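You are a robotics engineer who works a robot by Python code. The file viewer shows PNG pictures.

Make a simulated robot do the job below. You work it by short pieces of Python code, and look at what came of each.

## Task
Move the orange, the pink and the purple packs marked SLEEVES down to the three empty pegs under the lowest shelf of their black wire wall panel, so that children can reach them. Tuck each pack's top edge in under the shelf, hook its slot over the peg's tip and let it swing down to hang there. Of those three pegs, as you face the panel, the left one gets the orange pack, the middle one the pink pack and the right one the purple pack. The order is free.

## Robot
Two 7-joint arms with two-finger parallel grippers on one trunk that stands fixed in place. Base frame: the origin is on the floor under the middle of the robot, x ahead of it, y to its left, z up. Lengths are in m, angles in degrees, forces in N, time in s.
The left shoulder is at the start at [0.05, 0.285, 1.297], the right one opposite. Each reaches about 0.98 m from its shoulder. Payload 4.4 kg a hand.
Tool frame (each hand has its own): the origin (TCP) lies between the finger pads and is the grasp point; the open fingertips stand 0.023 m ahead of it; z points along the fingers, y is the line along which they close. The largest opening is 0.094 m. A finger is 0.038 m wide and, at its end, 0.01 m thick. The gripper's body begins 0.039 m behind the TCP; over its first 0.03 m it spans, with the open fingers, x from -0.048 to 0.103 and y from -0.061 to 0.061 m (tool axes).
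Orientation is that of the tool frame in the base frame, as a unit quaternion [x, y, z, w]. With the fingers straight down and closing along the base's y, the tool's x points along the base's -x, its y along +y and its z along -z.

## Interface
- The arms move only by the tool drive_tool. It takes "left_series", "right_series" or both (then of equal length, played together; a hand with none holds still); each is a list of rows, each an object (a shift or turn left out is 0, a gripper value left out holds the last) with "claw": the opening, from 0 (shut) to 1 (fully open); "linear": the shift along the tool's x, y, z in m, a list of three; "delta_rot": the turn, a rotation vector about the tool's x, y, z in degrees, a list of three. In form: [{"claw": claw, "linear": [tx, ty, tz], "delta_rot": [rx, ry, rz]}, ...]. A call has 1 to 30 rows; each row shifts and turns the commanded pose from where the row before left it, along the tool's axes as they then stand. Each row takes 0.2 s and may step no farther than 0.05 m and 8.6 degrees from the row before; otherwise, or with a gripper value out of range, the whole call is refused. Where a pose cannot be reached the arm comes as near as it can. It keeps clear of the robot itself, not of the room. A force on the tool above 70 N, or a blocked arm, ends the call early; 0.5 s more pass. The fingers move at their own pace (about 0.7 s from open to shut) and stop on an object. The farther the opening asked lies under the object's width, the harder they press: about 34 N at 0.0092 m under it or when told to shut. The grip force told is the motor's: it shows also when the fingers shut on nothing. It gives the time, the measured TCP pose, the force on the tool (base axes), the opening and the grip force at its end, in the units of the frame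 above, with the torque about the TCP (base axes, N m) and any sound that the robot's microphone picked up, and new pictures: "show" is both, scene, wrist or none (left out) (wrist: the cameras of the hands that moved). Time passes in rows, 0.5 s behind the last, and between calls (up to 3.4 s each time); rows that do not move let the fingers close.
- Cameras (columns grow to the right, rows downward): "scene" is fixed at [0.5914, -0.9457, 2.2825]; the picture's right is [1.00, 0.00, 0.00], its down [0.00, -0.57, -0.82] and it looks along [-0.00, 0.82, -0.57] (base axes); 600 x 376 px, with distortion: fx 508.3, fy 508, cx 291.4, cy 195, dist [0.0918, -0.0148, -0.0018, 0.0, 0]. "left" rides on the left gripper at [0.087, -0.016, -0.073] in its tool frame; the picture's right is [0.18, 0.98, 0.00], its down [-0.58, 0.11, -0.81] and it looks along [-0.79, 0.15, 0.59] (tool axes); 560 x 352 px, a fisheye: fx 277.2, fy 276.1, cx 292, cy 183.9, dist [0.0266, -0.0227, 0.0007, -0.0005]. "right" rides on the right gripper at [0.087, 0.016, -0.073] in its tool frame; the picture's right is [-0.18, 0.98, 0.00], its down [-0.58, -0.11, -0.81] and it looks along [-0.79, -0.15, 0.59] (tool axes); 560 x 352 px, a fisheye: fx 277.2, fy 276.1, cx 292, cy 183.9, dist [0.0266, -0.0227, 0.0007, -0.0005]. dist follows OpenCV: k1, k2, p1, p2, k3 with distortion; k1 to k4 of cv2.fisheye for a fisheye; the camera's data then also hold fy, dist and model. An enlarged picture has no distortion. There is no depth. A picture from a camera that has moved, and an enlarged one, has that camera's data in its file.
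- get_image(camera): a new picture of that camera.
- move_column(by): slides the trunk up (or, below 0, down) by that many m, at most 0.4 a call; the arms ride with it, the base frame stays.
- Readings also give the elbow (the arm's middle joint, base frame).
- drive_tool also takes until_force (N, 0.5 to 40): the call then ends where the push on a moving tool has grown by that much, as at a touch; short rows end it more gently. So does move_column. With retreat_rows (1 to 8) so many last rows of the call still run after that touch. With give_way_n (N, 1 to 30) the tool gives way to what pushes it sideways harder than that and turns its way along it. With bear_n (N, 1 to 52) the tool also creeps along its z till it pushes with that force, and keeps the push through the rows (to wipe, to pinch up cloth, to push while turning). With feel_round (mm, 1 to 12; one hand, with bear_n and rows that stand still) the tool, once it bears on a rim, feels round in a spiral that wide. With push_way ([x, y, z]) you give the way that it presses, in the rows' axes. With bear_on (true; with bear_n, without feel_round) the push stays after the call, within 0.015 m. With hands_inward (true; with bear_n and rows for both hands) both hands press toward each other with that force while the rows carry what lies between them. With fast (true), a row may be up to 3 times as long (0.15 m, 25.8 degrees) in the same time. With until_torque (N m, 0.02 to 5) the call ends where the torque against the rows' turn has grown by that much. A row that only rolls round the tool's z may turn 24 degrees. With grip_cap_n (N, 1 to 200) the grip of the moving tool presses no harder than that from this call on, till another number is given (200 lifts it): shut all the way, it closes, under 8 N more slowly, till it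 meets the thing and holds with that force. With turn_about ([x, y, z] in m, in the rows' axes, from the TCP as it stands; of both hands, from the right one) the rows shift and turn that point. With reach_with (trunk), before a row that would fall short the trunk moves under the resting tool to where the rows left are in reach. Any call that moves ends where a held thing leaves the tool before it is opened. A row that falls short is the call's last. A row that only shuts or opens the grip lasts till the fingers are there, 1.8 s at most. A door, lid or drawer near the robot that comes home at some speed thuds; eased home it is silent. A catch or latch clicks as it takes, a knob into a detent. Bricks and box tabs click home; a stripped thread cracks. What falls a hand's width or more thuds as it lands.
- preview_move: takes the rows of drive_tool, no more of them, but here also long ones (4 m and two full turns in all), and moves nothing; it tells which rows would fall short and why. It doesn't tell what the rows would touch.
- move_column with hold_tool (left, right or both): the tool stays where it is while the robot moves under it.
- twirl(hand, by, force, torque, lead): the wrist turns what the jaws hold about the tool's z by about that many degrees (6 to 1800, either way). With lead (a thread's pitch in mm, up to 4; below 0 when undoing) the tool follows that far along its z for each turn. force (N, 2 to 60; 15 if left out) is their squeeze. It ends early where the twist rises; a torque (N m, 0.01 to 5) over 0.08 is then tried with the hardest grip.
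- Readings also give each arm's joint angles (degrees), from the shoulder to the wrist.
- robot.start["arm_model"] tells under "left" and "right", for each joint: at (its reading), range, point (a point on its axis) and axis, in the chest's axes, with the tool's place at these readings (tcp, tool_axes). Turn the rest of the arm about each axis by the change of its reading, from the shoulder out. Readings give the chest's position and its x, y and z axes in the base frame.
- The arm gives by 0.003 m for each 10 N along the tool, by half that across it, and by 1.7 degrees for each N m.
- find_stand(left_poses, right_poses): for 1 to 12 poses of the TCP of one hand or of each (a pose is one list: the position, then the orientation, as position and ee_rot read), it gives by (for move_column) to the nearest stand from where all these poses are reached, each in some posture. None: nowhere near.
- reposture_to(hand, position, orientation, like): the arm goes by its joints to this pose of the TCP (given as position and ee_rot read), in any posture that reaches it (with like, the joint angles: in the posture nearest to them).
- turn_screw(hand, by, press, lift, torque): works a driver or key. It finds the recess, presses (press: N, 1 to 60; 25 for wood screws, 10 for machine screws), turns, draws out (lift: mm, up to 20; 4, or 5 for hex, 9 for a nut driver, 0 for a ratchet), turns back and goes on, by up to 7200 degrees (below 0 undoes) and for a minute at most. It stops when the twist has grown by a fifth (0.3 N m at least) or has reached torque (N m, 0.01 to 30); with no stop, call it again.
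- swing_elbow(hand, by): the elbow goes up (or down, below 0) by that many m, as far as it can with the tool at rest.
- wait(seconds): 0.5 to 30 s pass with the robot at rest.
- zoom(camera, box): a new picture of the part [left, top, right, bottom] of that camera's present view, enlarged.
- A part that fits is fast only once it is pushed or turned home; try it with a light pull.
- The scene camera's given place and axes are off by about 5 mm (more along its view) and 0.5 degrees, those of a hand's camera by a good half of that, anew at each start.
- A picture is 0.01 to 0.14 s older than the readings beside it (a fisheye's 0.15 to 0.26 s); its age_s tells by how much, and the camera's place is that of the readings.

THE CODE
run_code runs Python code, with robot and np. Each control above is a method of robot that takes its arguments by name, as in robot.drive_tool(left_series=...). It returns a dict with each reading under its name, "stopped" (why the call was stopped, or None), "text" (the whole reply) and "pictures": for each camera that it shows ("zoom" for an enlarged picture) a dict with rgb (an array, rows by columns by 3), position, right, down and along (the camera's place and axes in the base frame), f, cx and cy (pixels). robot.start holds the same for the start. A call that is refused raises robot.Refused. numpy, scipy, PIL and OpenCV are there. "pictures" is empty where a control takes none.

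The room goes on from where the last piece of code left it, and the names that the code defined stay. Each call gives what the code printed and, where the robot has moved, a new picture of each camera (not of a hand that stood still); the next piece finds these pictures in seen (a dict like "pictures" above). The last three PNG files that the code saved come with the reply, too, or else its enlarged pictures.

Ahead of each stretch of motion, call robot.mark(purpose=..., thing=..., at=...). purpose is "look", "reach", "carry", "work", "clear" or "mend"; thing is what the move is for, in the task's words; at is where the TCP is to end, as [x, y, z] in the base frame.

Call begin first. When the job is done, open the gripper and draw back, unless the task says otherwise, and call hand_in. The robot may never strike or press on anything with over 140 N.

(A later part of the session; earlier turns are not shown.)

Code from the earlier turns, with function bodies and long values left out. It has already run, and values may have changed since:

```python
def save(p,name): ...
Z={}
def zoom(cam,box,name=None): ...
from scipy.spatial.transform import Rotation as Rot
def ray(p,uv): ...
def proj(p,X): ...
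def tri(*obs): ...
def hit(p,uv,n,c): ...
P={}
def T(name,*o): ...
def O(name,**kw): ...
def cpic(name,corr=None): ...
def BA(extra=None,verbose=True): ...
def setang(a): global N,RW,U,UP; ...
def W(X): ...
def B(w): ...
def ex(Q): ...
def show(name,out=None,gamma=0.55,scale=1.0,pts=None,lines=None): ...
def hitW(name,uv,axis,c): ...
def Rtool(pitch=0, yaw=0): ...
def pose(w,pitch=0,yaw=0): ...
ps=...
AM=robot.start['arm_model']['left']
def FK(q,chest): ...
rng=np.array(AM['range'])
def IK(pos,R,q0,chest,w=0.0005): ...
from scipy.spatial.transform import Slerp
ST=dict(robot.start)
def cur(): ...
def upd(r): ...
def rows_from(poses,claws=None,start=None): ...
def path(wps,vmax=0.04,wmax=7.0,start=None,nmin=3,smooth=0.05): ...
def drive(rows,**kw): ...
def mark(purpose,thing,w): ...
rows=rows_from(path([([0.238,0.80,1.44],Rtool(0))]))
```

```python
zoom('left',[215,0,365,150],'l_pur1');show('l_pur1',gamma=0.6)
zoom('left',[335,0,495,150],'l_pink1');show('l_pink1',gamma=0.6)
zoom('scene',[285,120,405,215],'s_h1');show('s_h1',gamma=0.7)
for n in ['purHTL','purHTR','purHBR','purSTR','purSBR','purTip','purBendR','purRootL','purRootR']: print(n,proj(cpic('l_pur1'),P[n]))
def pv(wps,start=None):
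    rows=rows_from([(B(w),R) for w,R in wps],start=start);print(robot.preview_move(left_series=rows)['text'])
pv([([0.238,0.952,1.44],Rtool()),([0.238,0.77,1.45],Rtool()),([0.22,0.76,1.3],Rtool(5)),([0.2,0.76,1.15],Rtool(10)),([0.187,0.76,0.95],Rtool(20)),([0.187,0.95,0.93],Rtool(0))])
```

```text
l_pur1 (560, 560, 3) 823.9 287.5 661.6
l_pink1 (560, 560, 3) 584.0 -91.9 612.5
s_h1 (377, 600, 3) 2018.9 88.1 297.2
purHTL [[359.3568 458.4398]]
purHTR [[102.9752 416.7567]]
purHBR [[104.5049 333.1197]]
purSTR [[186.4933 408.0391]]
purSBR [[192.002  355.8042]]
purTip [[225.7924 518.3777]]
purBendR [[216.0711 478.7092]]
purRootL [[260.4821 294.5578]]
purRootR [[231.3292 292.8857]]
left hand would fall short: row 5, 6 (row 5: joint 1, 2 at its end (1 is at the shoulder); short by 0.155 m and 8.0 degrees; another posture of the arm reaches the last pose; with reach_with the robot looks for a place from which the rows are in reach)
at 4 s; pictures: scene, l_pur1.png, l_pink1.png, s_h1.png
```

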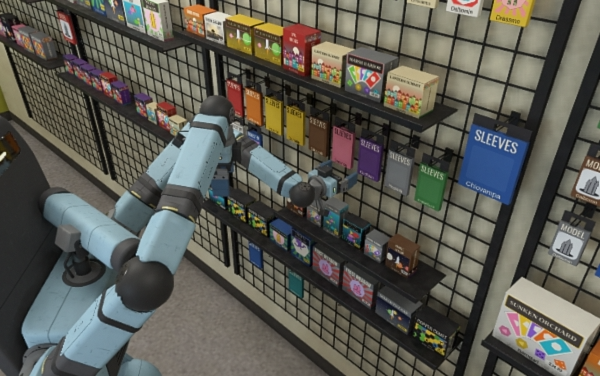

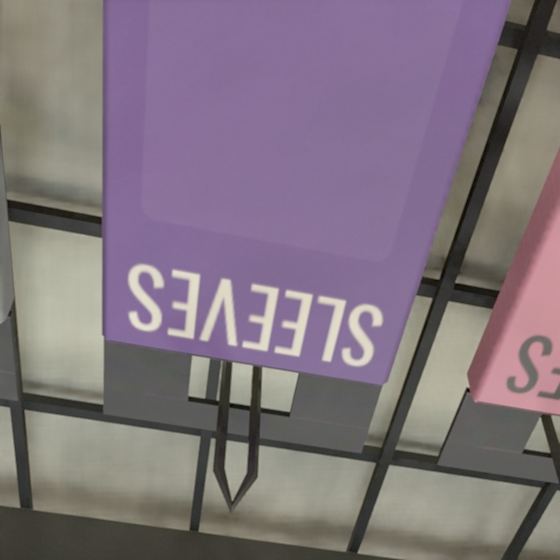

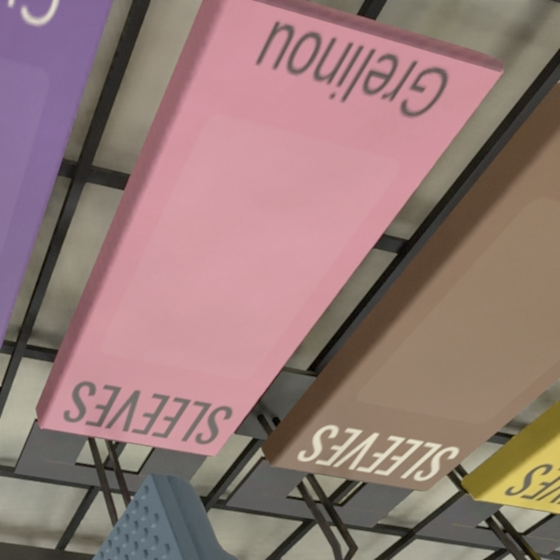

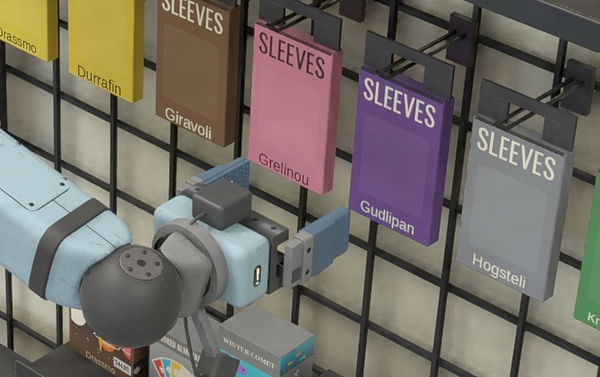

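```python
O('purHTL',l_pur1=(362,453));O('purHTR',l_pur1=(105,414));O('purSTR',l_pur1=(188,402));O('purTip',l_pur1=(232,509));O('purBendR',l_pur1=(220,471))
O('pinkBL',l_pink1=(503,69))
O('purSTL',l_pur1=(290,416),r_purpeg=(337,270))
O('purTL',l_pur1=(386,384),r_purpeg=(391,178),s_purpeg=(115,211))
O('purTR',l_pur1=(105,340),r_purpeg=(82,272))
BA(ex,False)
for n in P:
    if n[:3] in('pur','pin'):print(n,W(P[n]))
PT=np.array(AM['point']);AX=np.array(AM['axis']);AX/=np.linalg.norm(AX,axis=1)[:,None];AT=np.array(AM['at'])
def FKv(Q,chest):
    Q=np.atleast_2d(Q);n=len(Q);R=np.tile(np.eye(3),(n,1,1));t=np.zeros((n,3));pts=[]
    for i in range(7):
        pts.append(R@PT[i]+t)
        Ri=Rot.from_rotvec(np.radians(Q[:,i]-AT[i])[:,None]*AX[i]).as_matrix()
        t=t+np.einsum('nij,nj->ni',R,PT[i]-Ri@PT[i]);R=R@Ri
    return R@np.array(AM['tcp'])+t+chest,R@np.array(AM['tool_axes']).T,np.stack(pts,1)+chest
def evalp(qa,qb,chest):
    Q=np.linspace(qa,qb,41);p,R,pts=FKv(Q,chest)
    a,b=p[0],p[-1];d=b-a;s=np.clip((p-a)@d/(d@d+1e-9),0,1)
    dev=np.linalg.norm(p-a-s[:,None]*d,axis=1).max()
    return dev,min(a[2],b[2])-p[:,2].min(),W(p)[:,1].max(),W(pts[:,5])[:,1].max()
ch=np.array(ST['chest position']);qc=np.array(ST['left_joint angles'])
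print(W(FKv(qc,ch)[0]))
for tgt,pit in(([-0.333,0.80,1.44],0),([-0.333,0.70,1.44],0),([0.124,0.75,1.44],0),([0.238,0.78,1.44],0),([0.187,0.72,1.05],20),([0.0,0.65,1.05],20),([-0.2,0.65,1.05],20)):
    for j3 in(-110,-80,-50,-20,10,40):
        for wr in([0,-60,40],[-150,60,-100]):
            q,e=IK(B(tgt),Rtool(pit),np.array([60,40,j3,100]+wr,float),ch,w=np.array([1,1,20,1,1,1,1])*1e-4)
            if e<0.005: print(tgt,q.round(0),np.round(evalp(qc,q,ch),3))
```

```text
s [ 0.2119 -0.0939 -0.1092] [ 2.6718 -1.1763 -0.4842]
l [-0.0395 -0.0491  0.0957] [-0.6059 -0.8251  0.6886]
r [-0.0364 -0.0523 -0.0245] [ 0.749   0.2401 -0.8167]
pinkBL [0.0823 0.9486 1.3627]
pinkBR [0.1662 0.9478 1.3634]
pinkTR [0.1666 0.9466 1.501 ]
purBL [0.1954 0.9445 1.3655]
purBR [0.281  0.9477 1.364 ]
purTL [0.1953 0.9482 1.4985]
purTR [0.2806 0.9476 1.4987]
purHTL [0.1944 0.9539 1.5302]
purHTR [0.2813 0.9547 1.5304]
purHBR [0.281  0.9555 1.4994]
purSTR [0.2547 0.9533 1.52  ]
purSBR [0.2546 0.9541 1.5013]
purTip [0.2389 0.9122 1.5249]
purBendR [0.2433 0.9206 1.5182]
purRootL [0.2321 1.0237 1.518 ]
purRootR [0.2429 1.0225 1.5187]
purPlTR [0.2493 1.0221 1.5334]
purPlTL [0.2258 1.023  1.5329]
purSTL [0.2213 0.9538 1.5197]
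[[0.2372 0.7998 1.4387]]
[-0.333, 0.8, 1.44] [ 165.  121. -109.  118.   31.  -67.   23.] [0.245 0.    0.817 0.659]
[-0.333, 0.8, 1.44] [ 165.  121. -109.  118. -149.   67. -157.] [0.283 0.035 0.814 0.659]
[-0.333, 0.8, 1.44] [112. 119. -80. 118.  33. -52.  49.] [0.19 0.   0.82 0.67]
[-0.333, 0.8, 1.44] [ 112.  119.  -80.  118. -147.   52. -131.] [0.222 0.    0.825 0.67 ]
[-0.333, 0.8, 1.44] [  54.  134.  -56.  118. -164.   35.  -80.] [0.155 0.    0.843 0.686]
[-0.333, 0.8, 1.44] [ 40.  39.  55. 118.  17. -84. -16.] [0.316 0.    0.815 0.676]
[-0.333, 0.8, 1.44] [ 40.  39.  55. 118.  17. -84. -16.] [0.316 0.    0.815 0.676]
[-0.333, 0.8, 1.44] [  10.   53.   60.  118. -153.   74. -172.] [0.13  0.    0.845 0.684]
[-0.333, 0.7, 1.44] [ 170.  127. -103.  132.   35.  -80.   18.] [0.271 0.    0.804 0.643]
[-0.333, 0.7, 1.44] [ 170.  127. -103.  132. -145.   80. -162.] [0.287 0.029 0.803 0.643]
[-0.333, 0.7, 1.44] [125. 126. -80. 132.  39. -63.  41.] [0.226 0.    0.804 0.645]
[-0.333, 0.7, 1.44] [ 125.  126.  -80.  132. -141.   63. -139.] [0.241 0.    0.804 0.645]
[-0.333, 0.7, 1.44] [  59.  147.  -59.  132. -163.   35.  -77.] [0.16  0.    0.803 0.645]
[-0.333, 0.7, 1.44] [  55.   31.   59.  132.   11. -103.  -31.] [0.345 0.    0.807 0.655]
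[-0.333, 0.7, 1.44] [  54.   31.   59.  132.   12. -103.  -31.] [0.345 0.    0.807 0.655]
[-0.333, 0.7, 1.44] [   7.   50.   70.  132. -148.   87. -172.] [0.13  0.    0.818 0.657]
[0.124, 0.75, 1.44] [ 124.   59. -110.  114.   19.  -98.   88.] [0.218 0.012 0.877 0.761]
[0.124, 0.75, 1.44] [ 124.   59. -110.  114. -161.   98.  -92.] [0.435 0.147 0.885 0.761]
[0.124, 0.75, 1.44] [  99.   60.  -80.  114.    9. -101.   75.] [0.198 0.    0.866 0.754]
[0.124, 0.75, 1.44] [  75.   53.  -50.  114.   -3. -102.   60.] [0.193 0.    0.86  0.751]
[0.124, 0.75, 1.44] [ 57.  34. -20. 114. -22. -96.  36.] [0.199 0.001 0.864 0.756]
[0.124, 0.75, 1.44] [ 53.  -5.  10. 114. -44. -73.   1.] [0.243 0.026 0.882 0.764]
[0.124, 0.75, 1.44] [ 59. -23.  24. 114. -50. -59. -13.] [0.286 0.042 0.887 0.762]
[0.238, 0.78, 1.44] [ 119.   43. -110.   97.   21.  -94.   92.] [0.349 0.075 0.934 0.815]
[0.238, 0.78, 1.44] [ 119.   43. -110.   97. -159.   94.  -88.] [0.563 0.217 0.932 0.815]
[0.238, 0.78, 1.44] [ 97.  44. -80.  97.   5. -98.  76.] [0.322 0.031 0.931 0.813]
[0.238, 0.78, 1.44] [ 112.   44. -101.   97. -164.   96.  -93.] [0.558 0.201 0.934 0.815]
[0.238, 0.78, 1.44] [ 76.  37. -50.  97. -13. -97.  57.] [0.312 0.019 0.921 0.812]
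[0.238, 0.78, 1.44] [ 61.  18. -20.  97. -35. -86.  35.] [0.325 0.034 0.915 0.814]
[0.238, 0.78, 1.44] [ 58. -13.  10.  97. -57. -63.  12.] [0.384 0.073 0.926 0.815]
[0.238, 0.78, 1.44] [ 61. -23.  20.  97. -63. -54.   5.] [0.416 0.085 0.928 0.815]
[0.187, 0.72, 1.05] [  84.   48. -110.  107.   13.  -97.  116.] [0.307 0.003 0.905 0.797]
[0.187, 0.72, 1.05] [  88.   46. -116.  107. -164.   96.  -60.] [0.522 0.045 0.919 0.798]
[0.187, 0.72, 1.05] [ 61.  49. -80. 107.  -0. -99. 100.] [0.273 0.    0.898 0.795]
[0.187, 0.72, 1.05] [ 38.  42. -50. 107. -16. -96.  82.] [0.253 0.    0.894 0.794]
[0.187, 0.72, 1.05] [ 21.  20. -20. 107. -35. -84.  58.] [0.264 0.    0.901 0.795]
[0.187, 0.72, 1.05] [ 18. -15.  10. 107. -53. -58.  30.] [0.328 0.003 0.917 0.798]
[0.187, 0.72, 1.05] [ 20. -23.  17. 107. -55. -51.  23.] [0.348 0.005 0.92  0.797]
[0.0, 0.65, 1.05] [  76.   73. -110.  133.   -1. -101.  117.] [0.178 0.    0.863 0.742]
[0.0, 0.65, 1.05] [  49.   74.  -80.  133.   -5. -100.  109.] [0.13  0.    0.85  0.735]
[0.0, 0.65, 1.05] [ 22.  70. -50. 133. -11. -99.  99.] [0.095 0.    0.84  0.727]
[0.0, 0.65, 1.05] [ -1.  54. -20. 133. -20. -93.  80.] [0.088 0.    0.839 0.726]
[0.0, 0.65, 1.05] [ -6.   3.  10. 133. -34. -68.  32.] [0.14  0.    0.861 0.745]
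[0.0, 0.65, 1.05] [  2. -23.  25. 133. -30. -52.   4.] [0.194 0.    0.869 0.751]
[-0.2, 0.65, 1.05] [  64.  107. -110.  139.  -18.  -75.  121.] [0.117 0.    0.848 0.72 ]
[-0.2, 0.65, 1.05] [ 29. 106. -80. 139. -17. -78. 131.] [0.08  0.    0.833 0.712]
[-0.2, 0.65, 1.05] [ -9. 111. -50. 139. -15. -82. 144.] [0.119 0.    0.816 0.692]
[-0.2, 0.65, 1.05] [-43. 132. -33. 139.  -8. -88. 172.] [0.22  0.018 0.803 0.658]
[-0.2, 0.65, 1.05] [-49.  39.  32. 139. -14. -61.  71.] [0.103 0.    0.825 0.709]
[-0.2, 0.65, 1.05] [-25.   7.  40. 139.  -1. -55.  23.] [0.125 0.    0.837 0.726]
at 4 s; pictures: none, as the robot has not moved
```

```python
def toolpts(L):
    p,R=cur();return p+R.apply(np.array(L,float))
def fingers(w=None):
    w=w or ST['left_width']
    return [toolpts([[0.019,s*w/2,-0.03],[0.019,s*w/2,0.023],[-0.019,s*w/2,0.023],[-0.019,s*w/2,-0.03]]) for s in(1,-1)]
def packlines(c,R=None):
    # c: wall pos of point in mid-plane 0.080 under slot top; R: pack rot as tool rot
    R=R or Rtool();f=lambda L:B(c)+R.apply(np.array(L,float))
    return [f([[0.076,.043,-.008],[0.076,-.043,-.008],[-.060,-.043,-.008],[-.060,.043,-.008],[0.076,.043,-.008]]),
            f([[-.060,.043,-.001],[-.090,.043,-.001],[-.090,-.043,-.001],[-.060,-.043,-.001]]),
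            f([[-.060,.0167,-.001],[-.080,.0167,-.001],[-.080,-.0167,-.001],[-.060,-.0167,-.001]])]
show('l1',scale=2,lines=fingers()+packlines([0.238,0.955,1.44])+packlines([0.124,0.955,1.44]))
show('s_h1',scale=2,lines=fingers()+packlines([0.238,0.955,1.44]))
Z['r1']=robot.get_image(camera='right')['pictures']['right']
show('r1',scale=2,lines=fingers()+packlines([0.238,0.955,1.44]))
```

```text
at 4 s; pictures: l1.png, s_h1.png, r1.png
```

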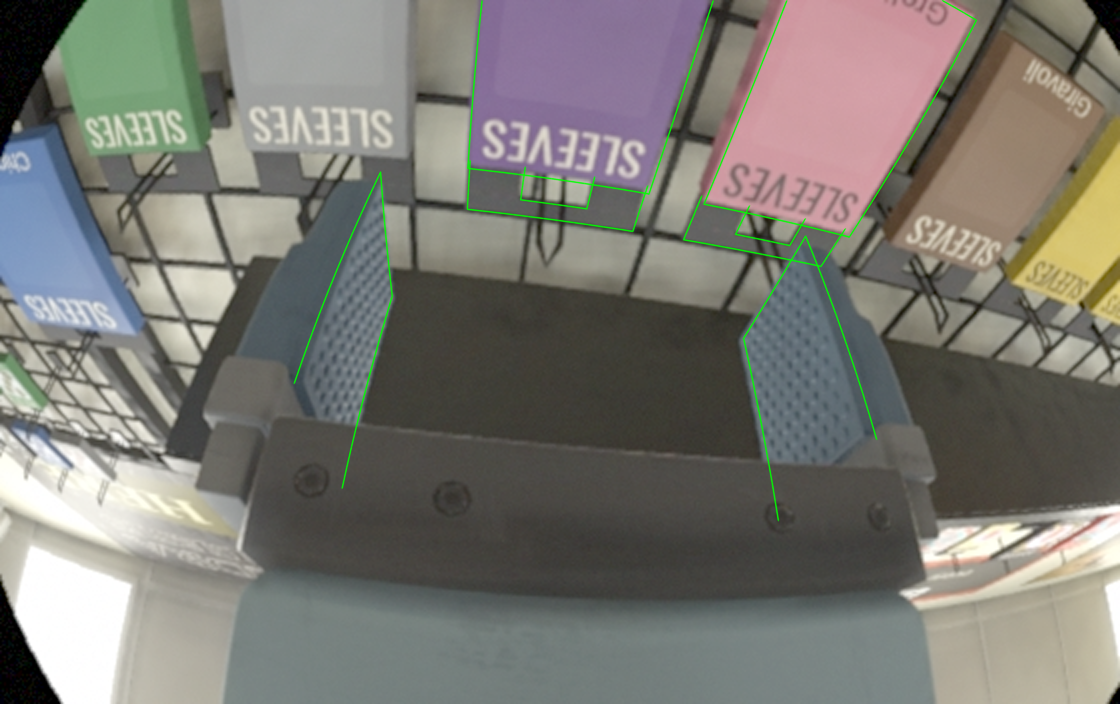

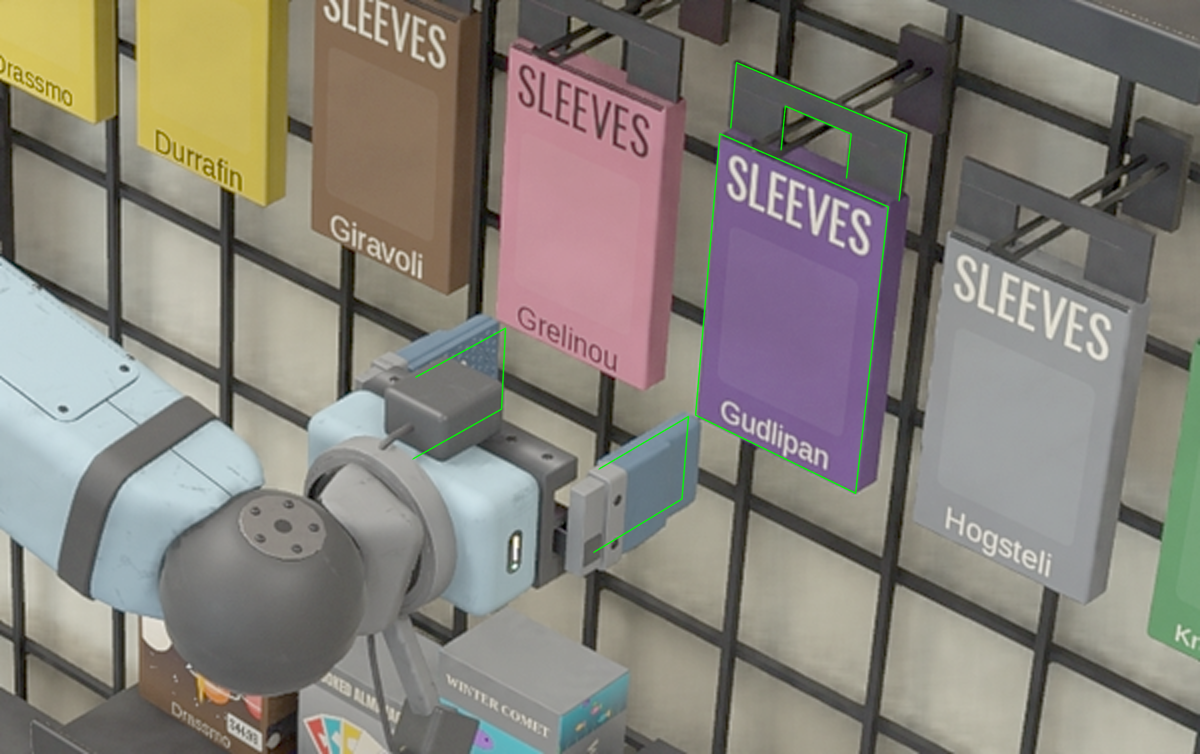

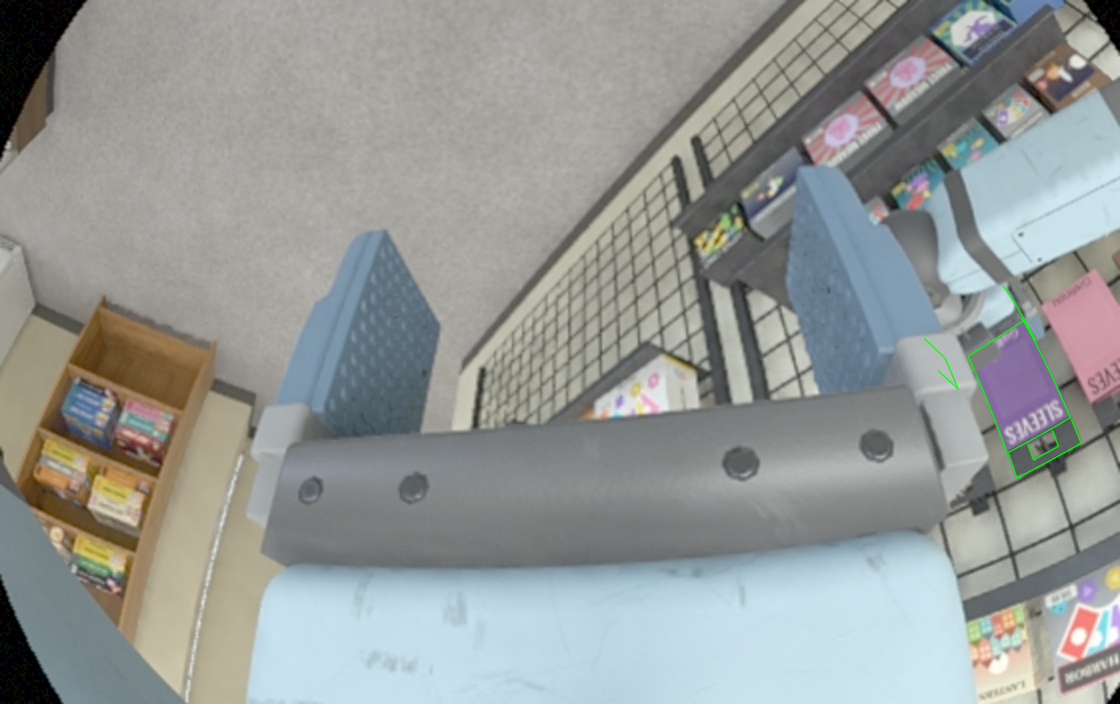

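```python
r=drive(rows_from(path([([0.238,0.912,1.44],Rtool(0))],vmax=0.025)))
Z['l2']=robot.get_image(camera='left')['pictures']['left']
show('l2',scale=2,lines=fingers()+packlines([0.238,0.955,1.44]))
```

```text
t 5.7 stopped None W [0.2376 0.9126 1.4421] rot(u,n,z) [-0.24  0.27  0.02] F [-0.1 -0.6 -0.1] w 0.0941 g 0.1
 q [-50.8, 146.0, 42.4, 76.2, -147.1, 69.9, -78.0] elbow [-0.1282  0.5941  1.5117] chest [-0.0006, -0.0004, 1.2974] []
at 6 s; pictures: scene, left, l2.png
```

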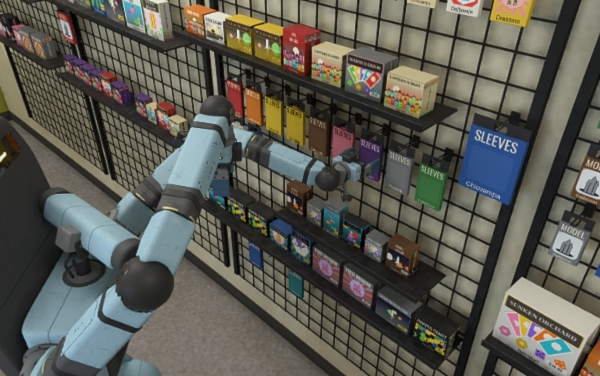

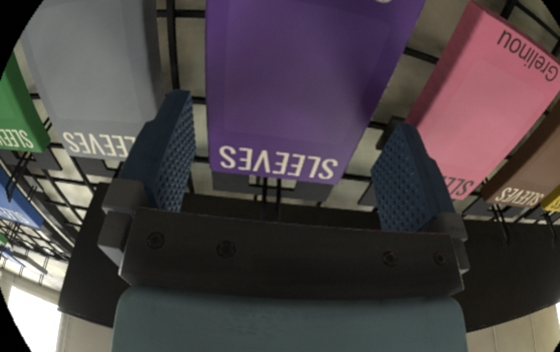

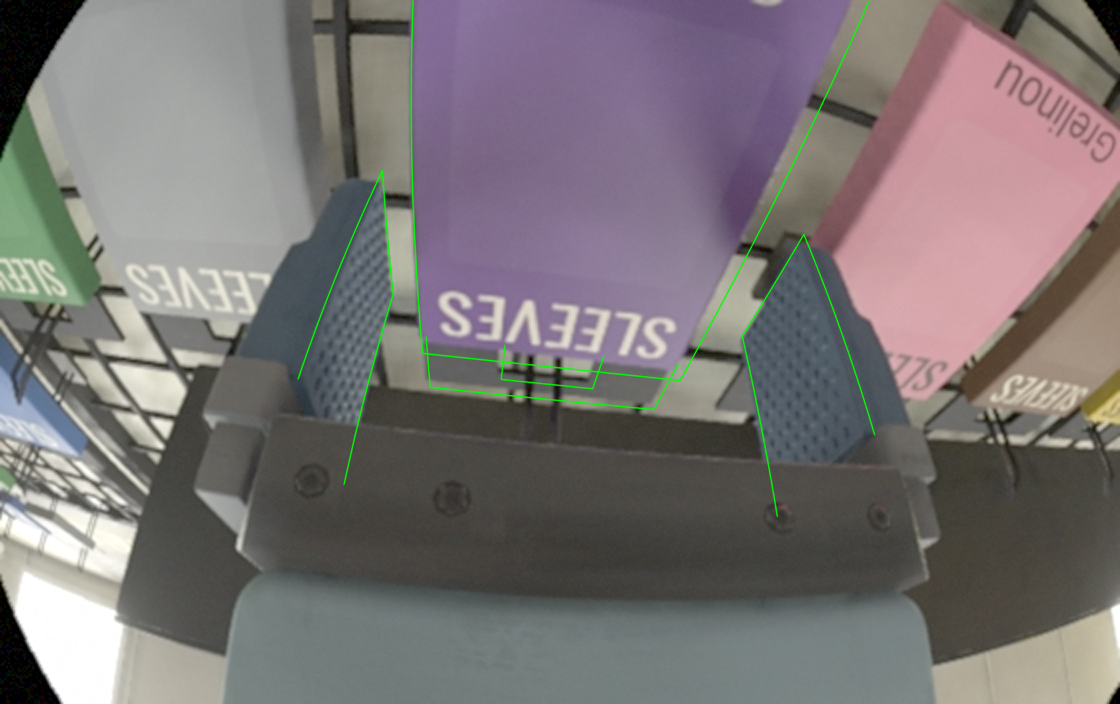

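```python
CMD=[B([0.2387,0.9111,1.4423]),Rot.from_rotvec(B(np.radians([-0.16,0.24,-0.2])))*Rtool()]
def drive(rows,**kw):
    assert len(rows)<=30,len(rows)
    r=upd(robot.drive_tool(left_series=rows,**kw))
    if r['stopped']: CMD[:]=cur();print(r['text'])
    else:
        for row in rows:
            CMD[0]=CMD[0]+CMD[1].apply(row.get('linear',[0,0,0]));CMD[1]=CMD[1]*Rot.from_rotvec(np.radians(row.get('delta_rot',[0,0,0])))
        p,R=cur();print(' meas-cmd mm',(W(p-CMD[0])*1000).round(1),np.degrees(W((R*CMD[1].inv()).as_rotvec())).round(2))
    return r
def go(wps,claws=None,**kw):
    return rows_from(path(wps,start=tuple(CMD),**kw),claws,start=tuple(CMD))
r=drive(go([([0.2397,0.950,1.441],Rtool())],vmax=0.015)+[{'linear':[0,0,0]},{'claw':0.0}],grip_cap_n=20)
Z['l3']=robot.get_image(camera='left')['pictures']['left']
show('l3',scale=2,lines=fingers()+packlines([0.2387,0.956,1.44]))
zoom('scene',[315,110,415,185],'s_g1');show('s_g1',scale=2,lines=packlines([0.2387,0.956,1.44]))
```

```text
t 8.0 stopped None W [0.2376 0.9486 1.4421] rot(u,n,z) [ 0.19 -0.17  0.12] F [-0.4 -0.  -0.2] w 0.0867 g 19.5
 q [-54.1, 146.7, 43.4, 68.7, -147.9, 65.1, -79.4] elbow [-0.1137  0.6042  1.4965] chest [-0.0006, -0.0005, 1.2973] []
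 meas-cmd mm [-2.1 -1.4  1.1] [ 0.19 -0.17  0.12]
s_g1 (377, 600, 3) 2557.7 -68.7 426.1
at 8 s; pictures: scene, left, l3.png, s_g1.png
```

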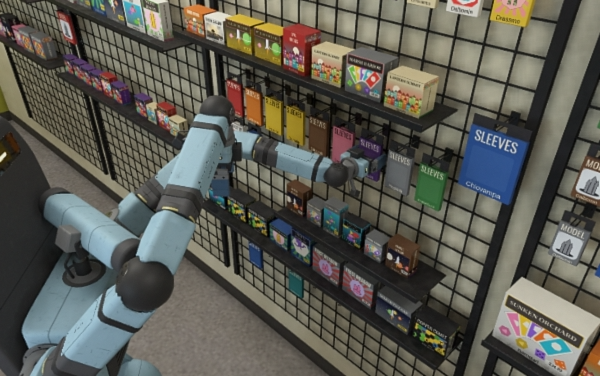

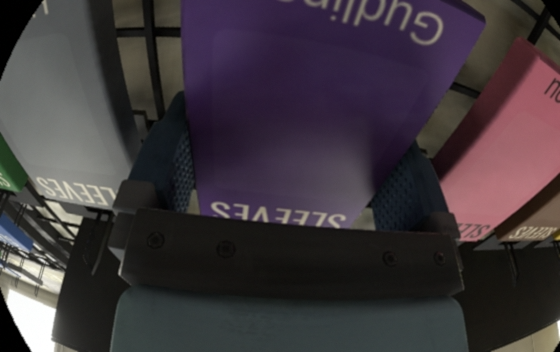

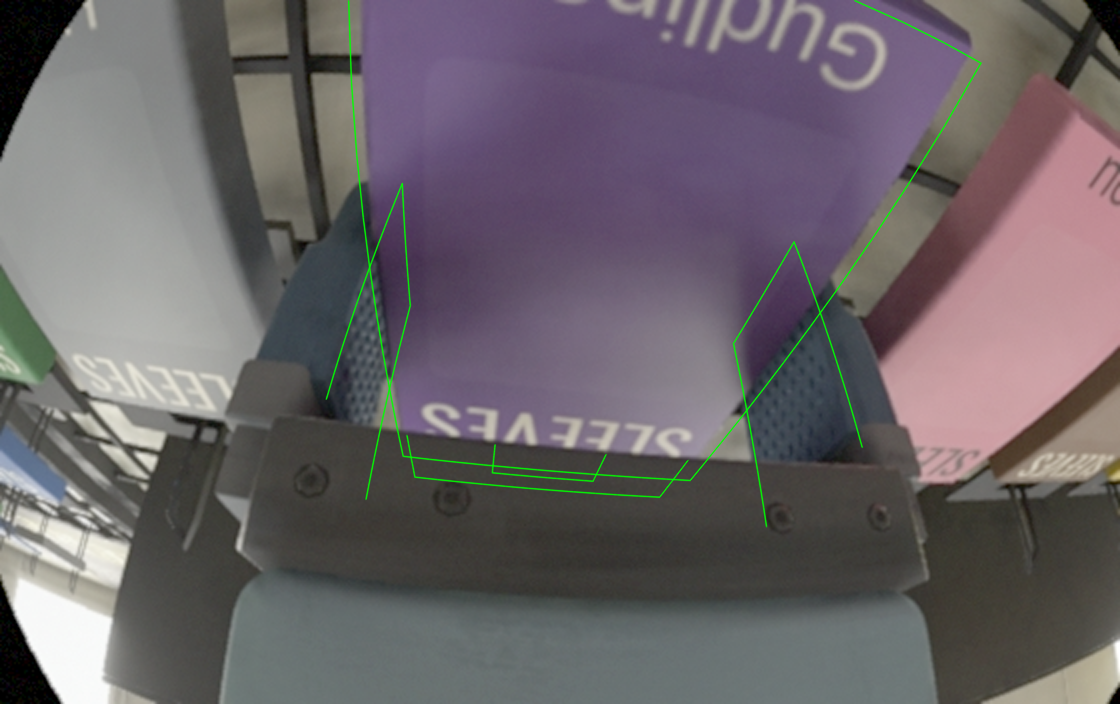

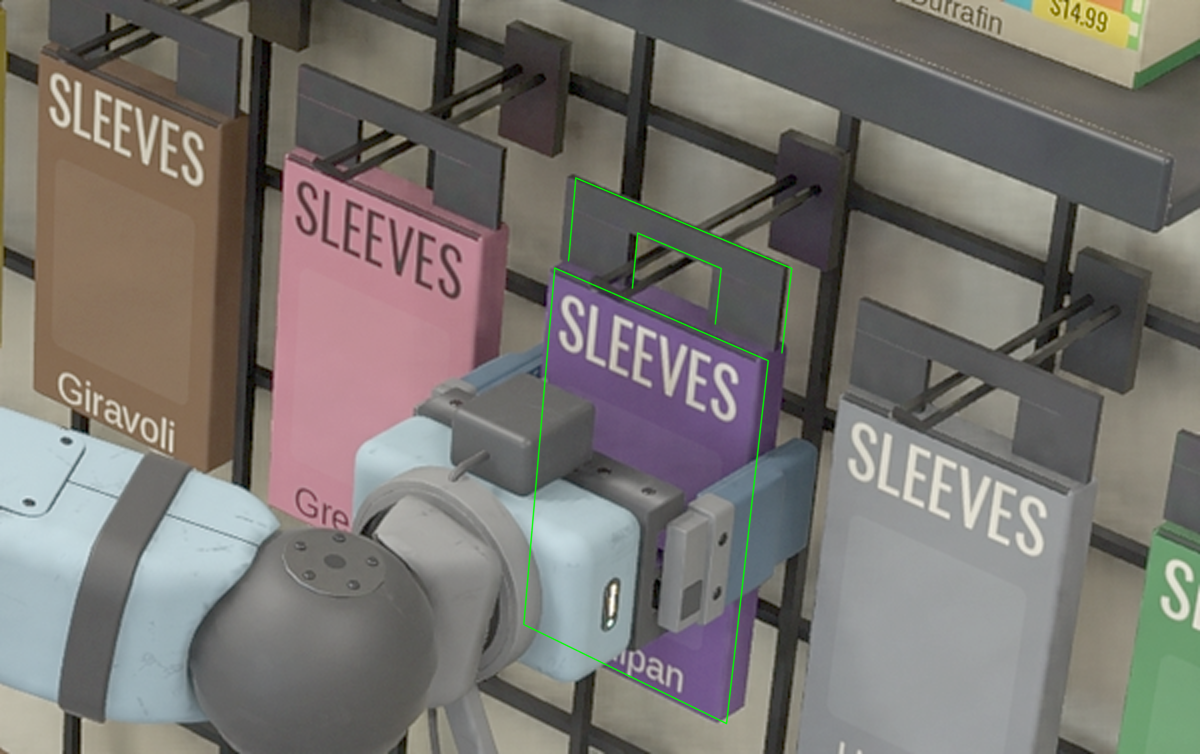

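```python
G={}
def record_grasp(name,un):
    p,R=cur()
    G[name]=dict(slot=R.inv().apply(B([W(p)[0],un,1.510])-p),R=R.inv()*Rtool());print(G[name]['slot'])
record_grasp('purple',0.955)
def unhook():
    w=W(CMD[0]);R=CMD[1]
    return drive(go([(w+[0,-0.004,0.009],R),(w+[0,-0.030,0.011],R),(w+[0,-0.044,0.015],R),(w+[0,-0.06,0.017],R)],vmax=0.006,smooth=0.004),until_force=5)
mark('carry','purple SLEEVES pack',[0.187,0.948,0.66])
r=unhook()
if not r['stopped']:
    r=drive(go([([0.236,0.80,1.455],Rtool()),([0.14,0.66,1.38],Rtool(5))],vmax=0.035))
```

```text
[-0.0679 -0.0002  0.0067]
t 11.4 stopped None W [0.237  0.8899 1.4582] rot(u,n,z) [ 0.09 -0.21  0.17] F [ 0.6 -0.1 -1.2] w 0.0866 g 19.4
 q [-48.8, 145.7, 43.5, 78.9, -146.6, 72.4, -78.9] elbow [-0.1337  0.5943  1.5188] chest [0.0008, 0.0008, 1.2963] []
 meas-cmd mm [-2.7 -0.1  0.2] [ 0.09 -0.21  0.17]
t 14.0 stopped None W [0.1377 0.66   1.3806] rot(u,n,z) [-4.82 -0.21  0.15] F [-0.6 -0.6 -0.7] w 0.0866 g 19.4
 q [-37.5, 135.7, 43.7, 125.0, -142.0, 102.0, -66.3] elbow [-0.2297  0.577   1.5356] chest [-0.0001, -0.0011, 1.2977] []
 meas-cmd mm [-2.3  0.   0.6] [ 0.18 -0.2   0.16]
at 14 s; pictures: scene, left
```

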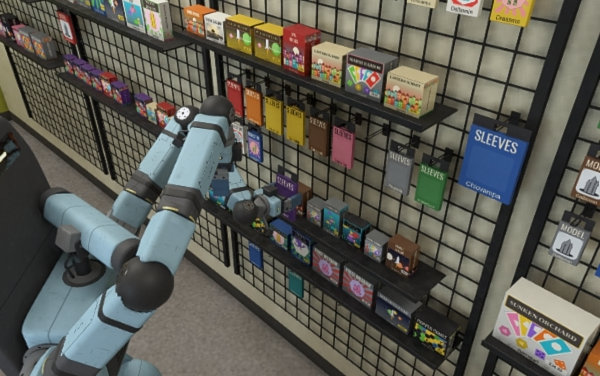

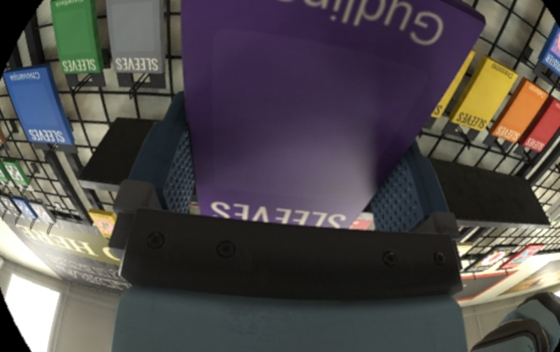

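```python
ch=np.array(ST['chest position']);qc=np.array(ST['left_joint angles'])
body=np.array([[x,y,0.015] for x in(-0.09,0.08) for y in(-.045,.045)]+[[0.11,0,-0.07],[0,.06,.023],[0,-.06,.023]])
for tgt,pit in(([0.10,0.66,1.05],15),([0.06,0.66,1.05],15),([0.12,0.66,1.0],20)):
    for j3 in(-50,-30,-15,0):
        q,e=IK(B(tgt),Rtool(pit),np.array([20,40,j3,100,0,-60,40],float),ch,w=np.array([1,1,20,1,1,1,1])*1e-4)
        p,R,pts=FKv(np.linspace(qc,q,41),ch)
        allp=W(p[:,None]+np.einsum('nij,kj->nki',R,body))
        print(tgt,q.round(0),round(e,4),np.round(evalp(qc,q,ch),3),'max n',allp[...,1].max().round(3),'elbow n',W(pts[:,3])[:,1].max().round(3),W(pts[-1,3]))
```

```text
[0.1, 0.66, 1.05] [  28.   52.  -50.  122.  -22. -101.   87.] 0.0 [0.084 0.    0.729 0.644] max n 0.796 elbow n 0.577 [-0.2955  0.559   1.0626]
[0.1, 0.66, 1.05] [ 14.  39. -30. 122. -32. -94.  72.] 0.0 [0.089 0.    0.726 0.644] max n 0.797 elbow n 0.577 [-0.2841  0.4844  0.9801]
[0.1, 0.66, 1.05] [  6.  23. -15. 122. -41. -83.  57.] 0.0 [0.1   0.    0.724 0.646] max n 0.797 elbow n 0.58 [-0.2393  0.3885  0.913 ]
[0.1, 0.66, 1.05] [  3.   0.  -0. 122. -48. -66.  39.] 0.0 [0.121 0.    0.723 0.651] max n 0.807 elbow n 0.582 [-0.1397  0.2634  0.8791]
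[0.06, 0.66, 1.05] [  25.   58.  -50.  126.  -20. -101.   91.] 0.0 [0.066 0.    0.717 0.631] max n 0.783 elbow n 0.577 [-0.3364  0.5602  1.092 ]
[0.06, 0.66, 1.05] [ 10.  47. -30. 126. -28. -95.  78.] 0.0 [0.07  0.    0.715 0.63 ] max n 0.78 elbow n 0.577 [-0.3328  0.4974  1.0141]
[0.06, 0.66, 1.05] [  2.  32. -15. 126. -36. -85.  63.] 0.0 [0.081 0.    0.713 0.633] max n 0.784 elbow n 0.58 [-0.2984  0.4107  0.9391]
[0.06, 0.66, 1.05] [ -1.   8.  -0. 126. -43. -69.  43.] 0.0 [0.102 0.    0.713 0.638] max n 0.794 elbow n 0.582 [-0.2015  0.2849  0.8817]
[0.12, 0.66, 1.0] [ 26.  47. -50. 117. -21. -99.  88.] 0.0 [0.105 0.    0.749 0.661] max n 0.817 elbow n 0.577 [-0.2783  0.5454  1.0368]
[0.12, 0.66, 1.0] [ 12.  35. -30. 117. -32. -91.  73.] 0.0 [0.112 0.    0.746 0.661] max n 0.818 elbow n 0.578 [-0.266   0.4629  0.9585]
[0.12, 0.66, 1.0] [  5.  19. -15. 117. -41. -80.  59.] 0.0 [0.124 0.    0.744 0.663] max n 0.818 elbow n 0.58 [-0.2212  0.3652  0.9016]
[0.12, 0.66, 1.0] [  2.  -2.  -0. 117. -49. -65.  42.] 0.0 [0.146 0.    0.744 0.667] max n 0.819 elbow n 0.582 [-0.1289  0.2482  0.8792]
at 14 s; pictures: none, as the robot has not moved
```

```python
Z['s0']=robot.start['pictures']['scene']
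m=W(tri((cpic('l_shR'),(241,425)),(cpic('r_shR'),(343,412)),(cpic('s0'),(421,302)))[0]);print('mid shelf',m)
assert m[1]>0.83
tgt=[0.06,0.66,1.05]
q,e=IK(B(tgt),Rtool(15),np.array([20,40,-30,100,0,-60,40],float),ch,w=np.array([1,1,20,1,1,1,1])*1e-4)
ps_=pose(tgt,15)
r=upd(robot.reposture_to(hand='left',position=ps_[:3],orientation=ps_[3:],like=[float(a) for a in q]))
print(r['text'][:300])
CMD[:]=[B(tgt),Rtool(15)]
if not r['stopped']:
    r=upd(robot.move_column(by=-0.28));CMD[0]=CMD[0]+[0,0,-0.28]
```

```text
mid shelf [0.5521 0.8586 1.0623]
Traceback (most recent call last):
  File "code22", line 8, in <module>
    r=upd(robot.reposture_to(hand='left',position=ps_[:3],orientation=ps_[3:],like=[float(a) for a in q]))
          ~~~~~~~~~~~~~~~~~~^^^^^^^^^^^^^^^^^^^^^^^^^^^^^^^^^^^^^^^^^^^^^^^^^^^^^^^^^^^^^^^^^^^^^^^^^^^^^
Refused: it found no way there; nothing moved
at 14 s; pictures: scene
```

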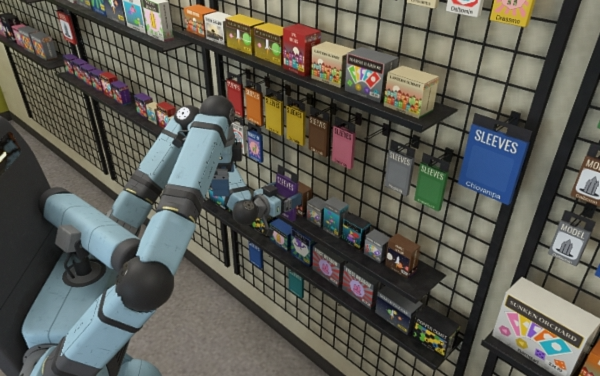

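```python
p,R,pts=FKv(np.linspace(qc,q,9),ch)
for i in range(9): print(W(p[i]),'z',W(R[i][:,2]).round(2),'x',W(R[i][:,0]).round(2),'elb',W(pts[i,3]))
print(robot.find_stand(left_poses=[pose(tgt,15)]))
def pv(wps):
    rows=rows_from([(B(w),R) for w,R in wps],start=tuple(CMD));print(robot.preview_move(left_series=rows)['text'])
pv([(tgt,Rtool(15))])
pv([([0.06,0.66,0.95],Rtool(20))])
pv([([-0.1,0.66,1.2],Rtool(10)),([-0.1,0.66,0.95],Rtool(20)),([0.187,0.8,0.95],Rtool(20)),([0.187,0.95,0.94],Rtool(0))])
pv([([0.0,0.66,1.2],Rtool(10)),([0.0,0.66,0.95],Rtool(20)),([0.187,0.8,0.95],Rtool(20)),([0.187,0.95,0.94],Rtool(0))])
```

```text
[0.1391 0.6589 1.381 ] z [-0.    1.   -0.08] x [ 0.   -0.08 -1.  ] elb [-0.2273  0.5769  1.535 ]
[0.0998 0.6947 1.3019] z [ 0.14  0.84 -0.52] x [ 0.39 -0.53 -0.75] elb [-0.3065  0.5758  1.5006]
[0.0848 0.6851 1.2393] z [ 0.42  0.52 -0.74] x [ 0.71 -0.7  -0.09] elb [-0.3729  0.5689  1.4488]
[0.0921 0.6607 1.2187] z [ 0.77  0.23 -0.6 ] x [ 0.64 -0.38  0.67] elb [-0.4216  0.5585  1.3826]
[0.0975 0.6546 1.2334] z [ 0.97  0.15 -0.17] x [0.13 0.25 0.96] elb [-0.4492  0.5464  1.3065]
[0.0828 0.6768 1.2456] z [0.9  0.35 0.26] x [-0.43  0.74  0.52] elb [-0.4536  0.534   1.2257]
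[0.0562 0.7074 1.2164] z [0.6  0.69 0.4 ] x [-0.63  0.72 -0.3 ] elb [-0.4345  0.5218  1.1463]
[0.0437 0.7105 1.1402] z [0.25 0.95 0.18] x [-0.39  0.27 -0.88] elb [-0.3932  0.5099  1.0741]
[0.06 0.66 1.05] z [ 0.    0.97 -0.26] x [-0.   -0.26 -0.97] elb [-0.3328  0.4974  1.0141]
{'stopped': None, 'text': 'by: 0.0', 'by': 0.0, 'pictures': {}}
every row is in reach
left hand would fall short: row 1 (row 1: joint 1, 2 at its end (1 is at the shoulder); short by 0.084 m and 3.0 degrees; another posture of the arm reaches the last pose; with reach_with the robot looks for a place from which the rows are in reach)
left hand would fall short: row 1, 2, 3, 4 (row 1: joint 4, 5 at its end (1 is at the shoulder); short by 0.072 m and 1.0 degrees; another posture of the arm reaches the last pose; with reach_with the robot looks for a place from which the rows are in reach)
left hand would fall short: row 2, 3, 4 (row 2: joint 1, 2 at its end (1 is at the shoulder); short by 0.054 m and 2.0 degrees; another posture of the arm reaches the last pose; with reach_with the robot looks for a place from which the rows are in reach)
at 14 s; pictures: scene
```

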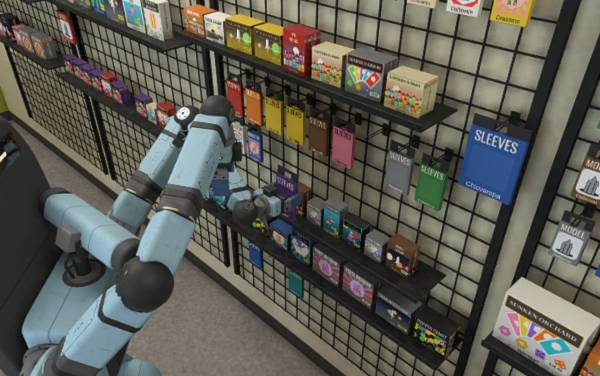

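```python
def IKf(pos,R,q0,chest,fix=2):
    idx=[i for i in range(7) if i!=fix];q=np.array(q0,float);Rm=R.as_matrix()
    for it in range(40):
        Q=np.tile(q,(7,1))
        for k,i in enumerate(idx): Q[k+1,i]+=0.01
        p,Rs,_=FKv(Q,chest)
        E=np.concatenate([(p-pos)*3,Rot.from_matrix(Rs@Rm.T).as_rotvec()],1)
        if np.linalg.norm(E[0])<1e-4: return (q+180)%360-180
        J=(E[1:]-E[0]).T/0.01
        d=-np.linalg.solve(J.T@J+1e-7*np.eye(6),J.T@E[0]);d*=min(1,20/np.abs(d).max());q[idx]+=d
    return None
inr=lambda q:q is not None and np.all(q>=rng[:,0]) and np.all(q<=rng[:,1])
for h,tg,pit in[(0.95,[0.187,0.95,0.657],0),(0.95,[0.187,0.86,0.67],20),(0.95,[0.1,0.72,0.7],20),(0.95,[0.048,0.95,0.657],0),(0.95,[-0.23,0.95,0.657],0),(0.95,[-0.23,0.8,0.67],20),(1.1,[0.124,0.95,1.44],0),(1.1,[-0.333,0.95,1.44],0),(1.1,[-0.3,0.75,1.2],0)]:
    print(h,tg,pit)
    for j3 in range(-145,60,25):
        q=IKf(B(tg),Rtool(pit),[60,35,j3,90,0,-70,70],np.array([0,0,h]))
        if q is None: continue
        q2=q.copy();q2[4]+=180;q2[5]*=-1;q2[6]+=180;q2=(q2+180)%360-180
        print('   ',q.round(0),inr(q),q2[4:].round(0),inr(q2))
```

```text
0.95 [0.187, 0.95, 0.657] 0
    [  91.   31. -145.   63.   12.  -71.  140.] True [-168.   71.  -40.] False
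    [  81.   39. -120.   63.   -3.  -72.  127.] True [177.  72. -53.] False
    [ 68.  42. -95.  63. -16. -71. 116.] True [164.  71. -64.] False
    [ 55.  40. -70.  63. -28. -67. 106.] True [152.  67. -74.] True
    [ 44.  35. -45.  63. -41. -60.  96.] True [139.  60. -84.] True
    [ 36.  24. -20.  63. -56. -50.  85.] True [124.  50. -95.] True
    [ 34.  10.   5.  63. -73. -37.  76.] True [ 107.   37. -104.] True
    [ 39.  -4.  30.  63. -95. -21.  73.] True [  85.   21. -107.] True
    [ 48. -15.  55.  63.  32.   8. -77.] True [-148.   -8.  103.] True
0.95 [0.187, 0.86, 0.67] 20
    [ 102.   35. -145.   85.   28.  -70.  133.] True [-152.   70.  -47.] True
    [  88.   45. -120.   85.   16.  -75.  118.] True [-164.   75.  -62.] True
    [ 72.  48. -95.  85.   7. -78. 106.] True [-173.   78.  -74.] False
    [ 56.  47. -70.  85.  -3. -78.  94.] True [177.  78. -86.] False
    [ 41.  40. -45.  85. -14. -76.  80.] True [ 166.   76. -100.] False
    [ 30.  26. -20.  85. -28. -70.  63.] True [ 152.   70. -117.] True
    [ 27.   5.   5.  85. -42. -57.  43.] True [ 138.   57. -137.] True
    [ 34. -15.  30.  85. -52. -41.  23.] True [ 128.   41. -157.] True
    [ 47. -28.  55.  85. -55. -26.   3.] False [ 125.   26. -177.] False
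0.95 [0.1, 0.72, 0.7] 20
    [ 108.   48. -145.  116.   21.  -90.  136.] True [-159.   90.  -44.] True
    [  90.   58. -120.  116.   11.  -95.  121.] True [-169.   95.  -59.] False
    [ 69.  61. -95. 116.   3. -96. 109.] True [-177.   96.  -71.] False
    [ 49.  60. -70. 116.  -4. -96.  99.] True [176.  96. -81.] False
    [ 29.  53. -45. 116. -13. -94.  85.] True [167.  94. -95.] False
    [ 14.  35. -20. 116. -26. -87.  65.] True [ 154.   87. -115.] True
    [  9.   2.   5. 116. -40. -67.  35.] True [ 140.   67. -145.] True
    [ 19. -29.  30. 116. -42. -45.   4.] False [ 138.   45. -176.] False
    [ 37. -44.  55. 116. -32. -31. -25.] False [148.  31. 155.] False
0.95 [0.048, 0.95, 0.657] 0
    [  94.   49. -145.   78.   -1.  -74.  142.] True [179.  74. -38.] False
    [  81.   56. -120.   78.  -12.  -72.  130.] True [168.  72. -50.] False
    [ 65.  59. -95.  78. -20. -70. 120.] True [160.  70. -60.] True
    [ 49.  58. -70.  78. -27. -66. 111.] True [153.  66. -69.] True
    [ 34.  52. -45.  78. -35. -61. 101.] True [145.  61. -79.] True
    [ 23.  41. -20.  78. -44. -52.  88.] True [136.  52. -92.] True
    [ 21.  23.   5.  78. -55. -37.  71.] True [ 125.   37. -109.] True
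    [ 27.   3.  30.  78. -57. -19.  45.] True [ 123.   19. -135.] True
    [ 39. -10.  55.  78.   3.  -7. -40.] True [-177.    7.  140.] False
0.95 [-0.23, 0.95, 0.657] 0
    [  99.   82. -145.   86.  -30.  -61.  146.] True [150.  61. -34.] True
    [  77.   85. -120.   86.  -32.  -59.  142.] True [148.  59. -38.] True
    [ 55.  85. -95.  86. -33. -58. 140.] True [147.  58. -40.] True
    [ 32.  85. -70.  86. -34. -57. 138.] True [146.  57. -42.] True
    [ 10.  83. -45.  86. -35. -55. 135.] True [145.  55. -45.] True
    [-10.  79. -20.  86. -37. -52. 130.] True [143.  52. -50.] True
    [-16.  62.   5.  86. -43. -40. 111.] True [137.  40. -69.] True
    [ -3.  33.  30.  86. -30. -20.  59.] True [ 150.   20. -121.] True
    [ 18.  12.  55.  86.  32. -20. -39.] True [-148.   20.  141.] True
0.95 [-0.23, 0.8, 0.67] 20
    [ 120.  113. -145.  115.  -11.  -53.   98.] True [169.  53. -82.] False
    [  84.  102. -120.  115.  -13.  -56.  117.] True [167.  56. -63.] False
    [ 54. 101. -95. 115. -13. -58. 125.] True [167.  58. -55.] False
    [ 24. 101. -70. 115. -13. -59. 131.] True [167.  59. -49.] False
    [ -8. 106. -45. 115. -13. -61. 142.] True [167.  61. -38.] False
    [  6.   3.  55. 115.  11. -53. -13.] True [-169.   53.  167.] False
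1.1 [0.124, 0.95, 1.44] 0
    [ 146.   36. -145.   66.   48.  -55.   82.] True [-132.   55.  -98.] True
    [ 136.   44. -120.   66.   36.  -63.   72.] True [-144.   63. -108.] True
    [122.  47. -95.  66.  24. -68.  62.] True [-156.   68. -118.] True
    [109.  45. -70.  66.  13. -72.  52.] True [-167.   72. -128.] False
    [ 97.  40. -45.  66.  -0. -73.  40.] True [ 180.   73. -140.] False
    [ 89.  29. -20.  66. -16. -71.  27.] True [ 164.   71. -153.] False
    [ 87.  14.   5.  66. -34. -64.  11.] True [ 146.   64. -169.] True
    [ 91.  -1.  30.  66. -51. -53.  -3.] True [129.  53. 177.] False
    [101. -12.  55.  66. -67. -40. -14.] True [113.  40. 166.] True
1.1 [-0.333, 0.95, 1.44] 0
    [-170.   84. -145.   76.   45.  -53.   27.] False [-135.   53. -153.] False
    [ 168.   86. -120.   76.   43.  -54.   24.] True [-137.   54. -156.] True
    [146.  86. -95.  76.  42. -56.  23.] True [-138.   56. -157.] True
    [123.  86. -70.  76.  41. -57.  21.] True [-139.   57. -159.] True
    [100.  85. -45.  76.  39. -58.  19.] True [-141.   58. -161.] True
    [ 81.  81. -20.  76.  36. -61.  15.] True [-144.   61. -165.] True
    [ 74.  67.   5.  76.  24. -68.   1.] True [-156.   68. -179.] False
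    [ 88.  42.  30.  76.  -2. -74. -28.] True [178.  74. 152.] False
    [109.  22.  55.  76. -27. -66. -57.] True [153.  66. 123.] True
1.1 [-0.3, 0.75, 1.2] 0
    [-170.  136. -120.  129.   24.  -79.    7.] False [-156.   79. -173.] False
    [132. 124. -95. 129.  27. -61.  46.] True [-153.   61. -134.] True
    [ 83. 127. -70. 129.  20. -49.  78.] True [-160.   49. -102.] True
at 14 s; pictures: none, as the robot has not moved
```

```python
done=False
for tgt,pit in(([0.06,0.60,1.10],15),([0.0,0.62,1.05],20),([0.10,0.58,1.15],10)):
    for j3 in(-45,-70,-20):
        q=IKf(B(tgt),Rtool(pit),[30,50,j3,120,-10,-90,90],ch)
        if not inr(q): print('range',q);continue
        p,R,pts=FKv(np.linspace(qc,q,41),ch)
        mx=W(p[:,None]+np.einsum('nij,kj->nki',R,body))[...,1].max();ev=evalp(qc,q,ch)
        print(tgt,q.round(0),np.round(ev,3),mx.round(3))
        if mx>0.78 or ev[0]>0.12: continue
        ps_=pose(tgt,pit)
        try:
            r=upd(robot.reposture_to(hand='left',position=ps_[:3],orientation=ps_[3:],like=[float(a) for a in q]))
            CMD[:]=[B(tgt),Rtool(pit)];done=True;break
        except robot.Refused as e: print('refused',e)
    if done: break
```

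```text
[0.06, 0.6, 1.1] [  23.   53.  -45.  136.  -23. -110.   81.] [0.054 0.    0.686 0.601] 0.764
refused it found no way there; nothing moved
[0.06, 0.6, 1.1] [  45.   61.  -70.  136.  -13. -115.   96.] [0.057 0.    0.689 0.604] 0.768
refused it found no way there; nothing moved
[0.06, 0.6, 1.1] [  5.  32. -20. 136. -38. -97.  58.] [0.067 0.    0.69  0.603] 0.768
refused it found no way there; nothing moved
[0.0, 0.62, 1.05] [  16.   66.  -45.  136.  -15. -102.   96.] [0.046 0.    0.682 0.598] 0.759
refused it found no way there; nothing moved
[0.0, 0.62, 1.05] [  38.   71.  -70.  136.   -9. -104.  106.] [0.043 0.    0.687 0.604] 0.765
refused it found no way there; nothing moved
[0.0, 0.62, 1.05] [ -3.  51. -20. 136. -24. -96.  78.] [0.051 0.    0.682 0.597] 0.758
refused it found no way there; nothing moved
[0.1, 0.58, 1.15] [  29.   44.  -45.  136.  -33. -115.   69.] [0.069 0.    0.69  0.603] 0.768
refused it found no way there; nothing moved
range [  51.1481   53.0561  -70.      135.7801  -17.1699 -122.438    87.6342]
[0.1, 0.58, 1.15] [ 10.  17. -20. 136. -50. -93.  44.] [0.084 0.    0.697 0.607] 0.777
refused it found no way there; nothing moved
at 14 s; pictures: scene
```

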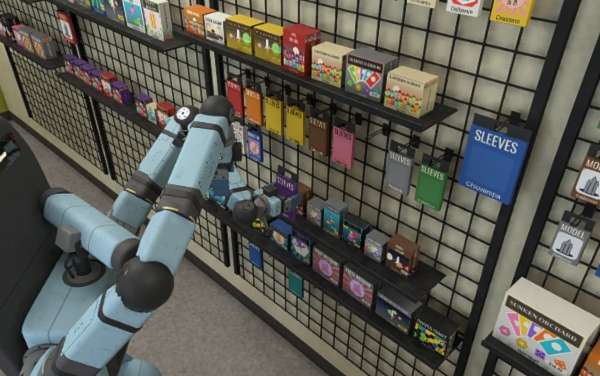

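```python
def jposes(qs,n):
    qs=np.array(qs);S=np.linspace(0,len(qs)-1,n+1)[1:]
    Q=np.stack([np.interp(S,np.arange(len(qs)),qs[:,i]) for i in range(7)],1)
    p,R,_=FKv(Q,ch);return [(p[i],Rot.from_matrix(R[i])) for i in range(n)]
tail=[(B([0.187,0.80,1.0]),Rtool(20)),(B([0.187,0.95,0.97]),Rtool(0))]
for tgt,pit,j3 in(([0.06,0.66,1.05],15,-30),([0.06,0.66,1.05],15,0),([0.0,0.62,1.05],20,-10)):
    q=IKf(B(tgt),Rtool(pit),[10,40,j3,120,-20,-90,70],ch)
    rows=rows_from(jposes([qc,q],24)+tail,start=tuple(CMD))
    print(q.round(0),sum(np.linalg.norm(r['delta_rot']) for r in rows))
    print(robot.preview_move(left_series=rows)['text'])
```

```text
[ 10.  47. -30. 126. -28. -95.  78.] 393.86812616717475
left hand would fall short: row 25, 26 (row 25: joint 1, 2 at its end (1 is at the shoulder); short by 0.131 m and 3.0 degrees; another posture of the arm reaches the last pose; with reach_with the robot looks for a place from which the rows are in reach)
[ -1.   8.   0. 126. -43. -69.  43.] 391.9580794721165
every row is in reach
[ -8.  37. -10. 136. -30. -89.  65.] 392.46082330814926
every row is in reach
at 14 s; pictures: scene
```

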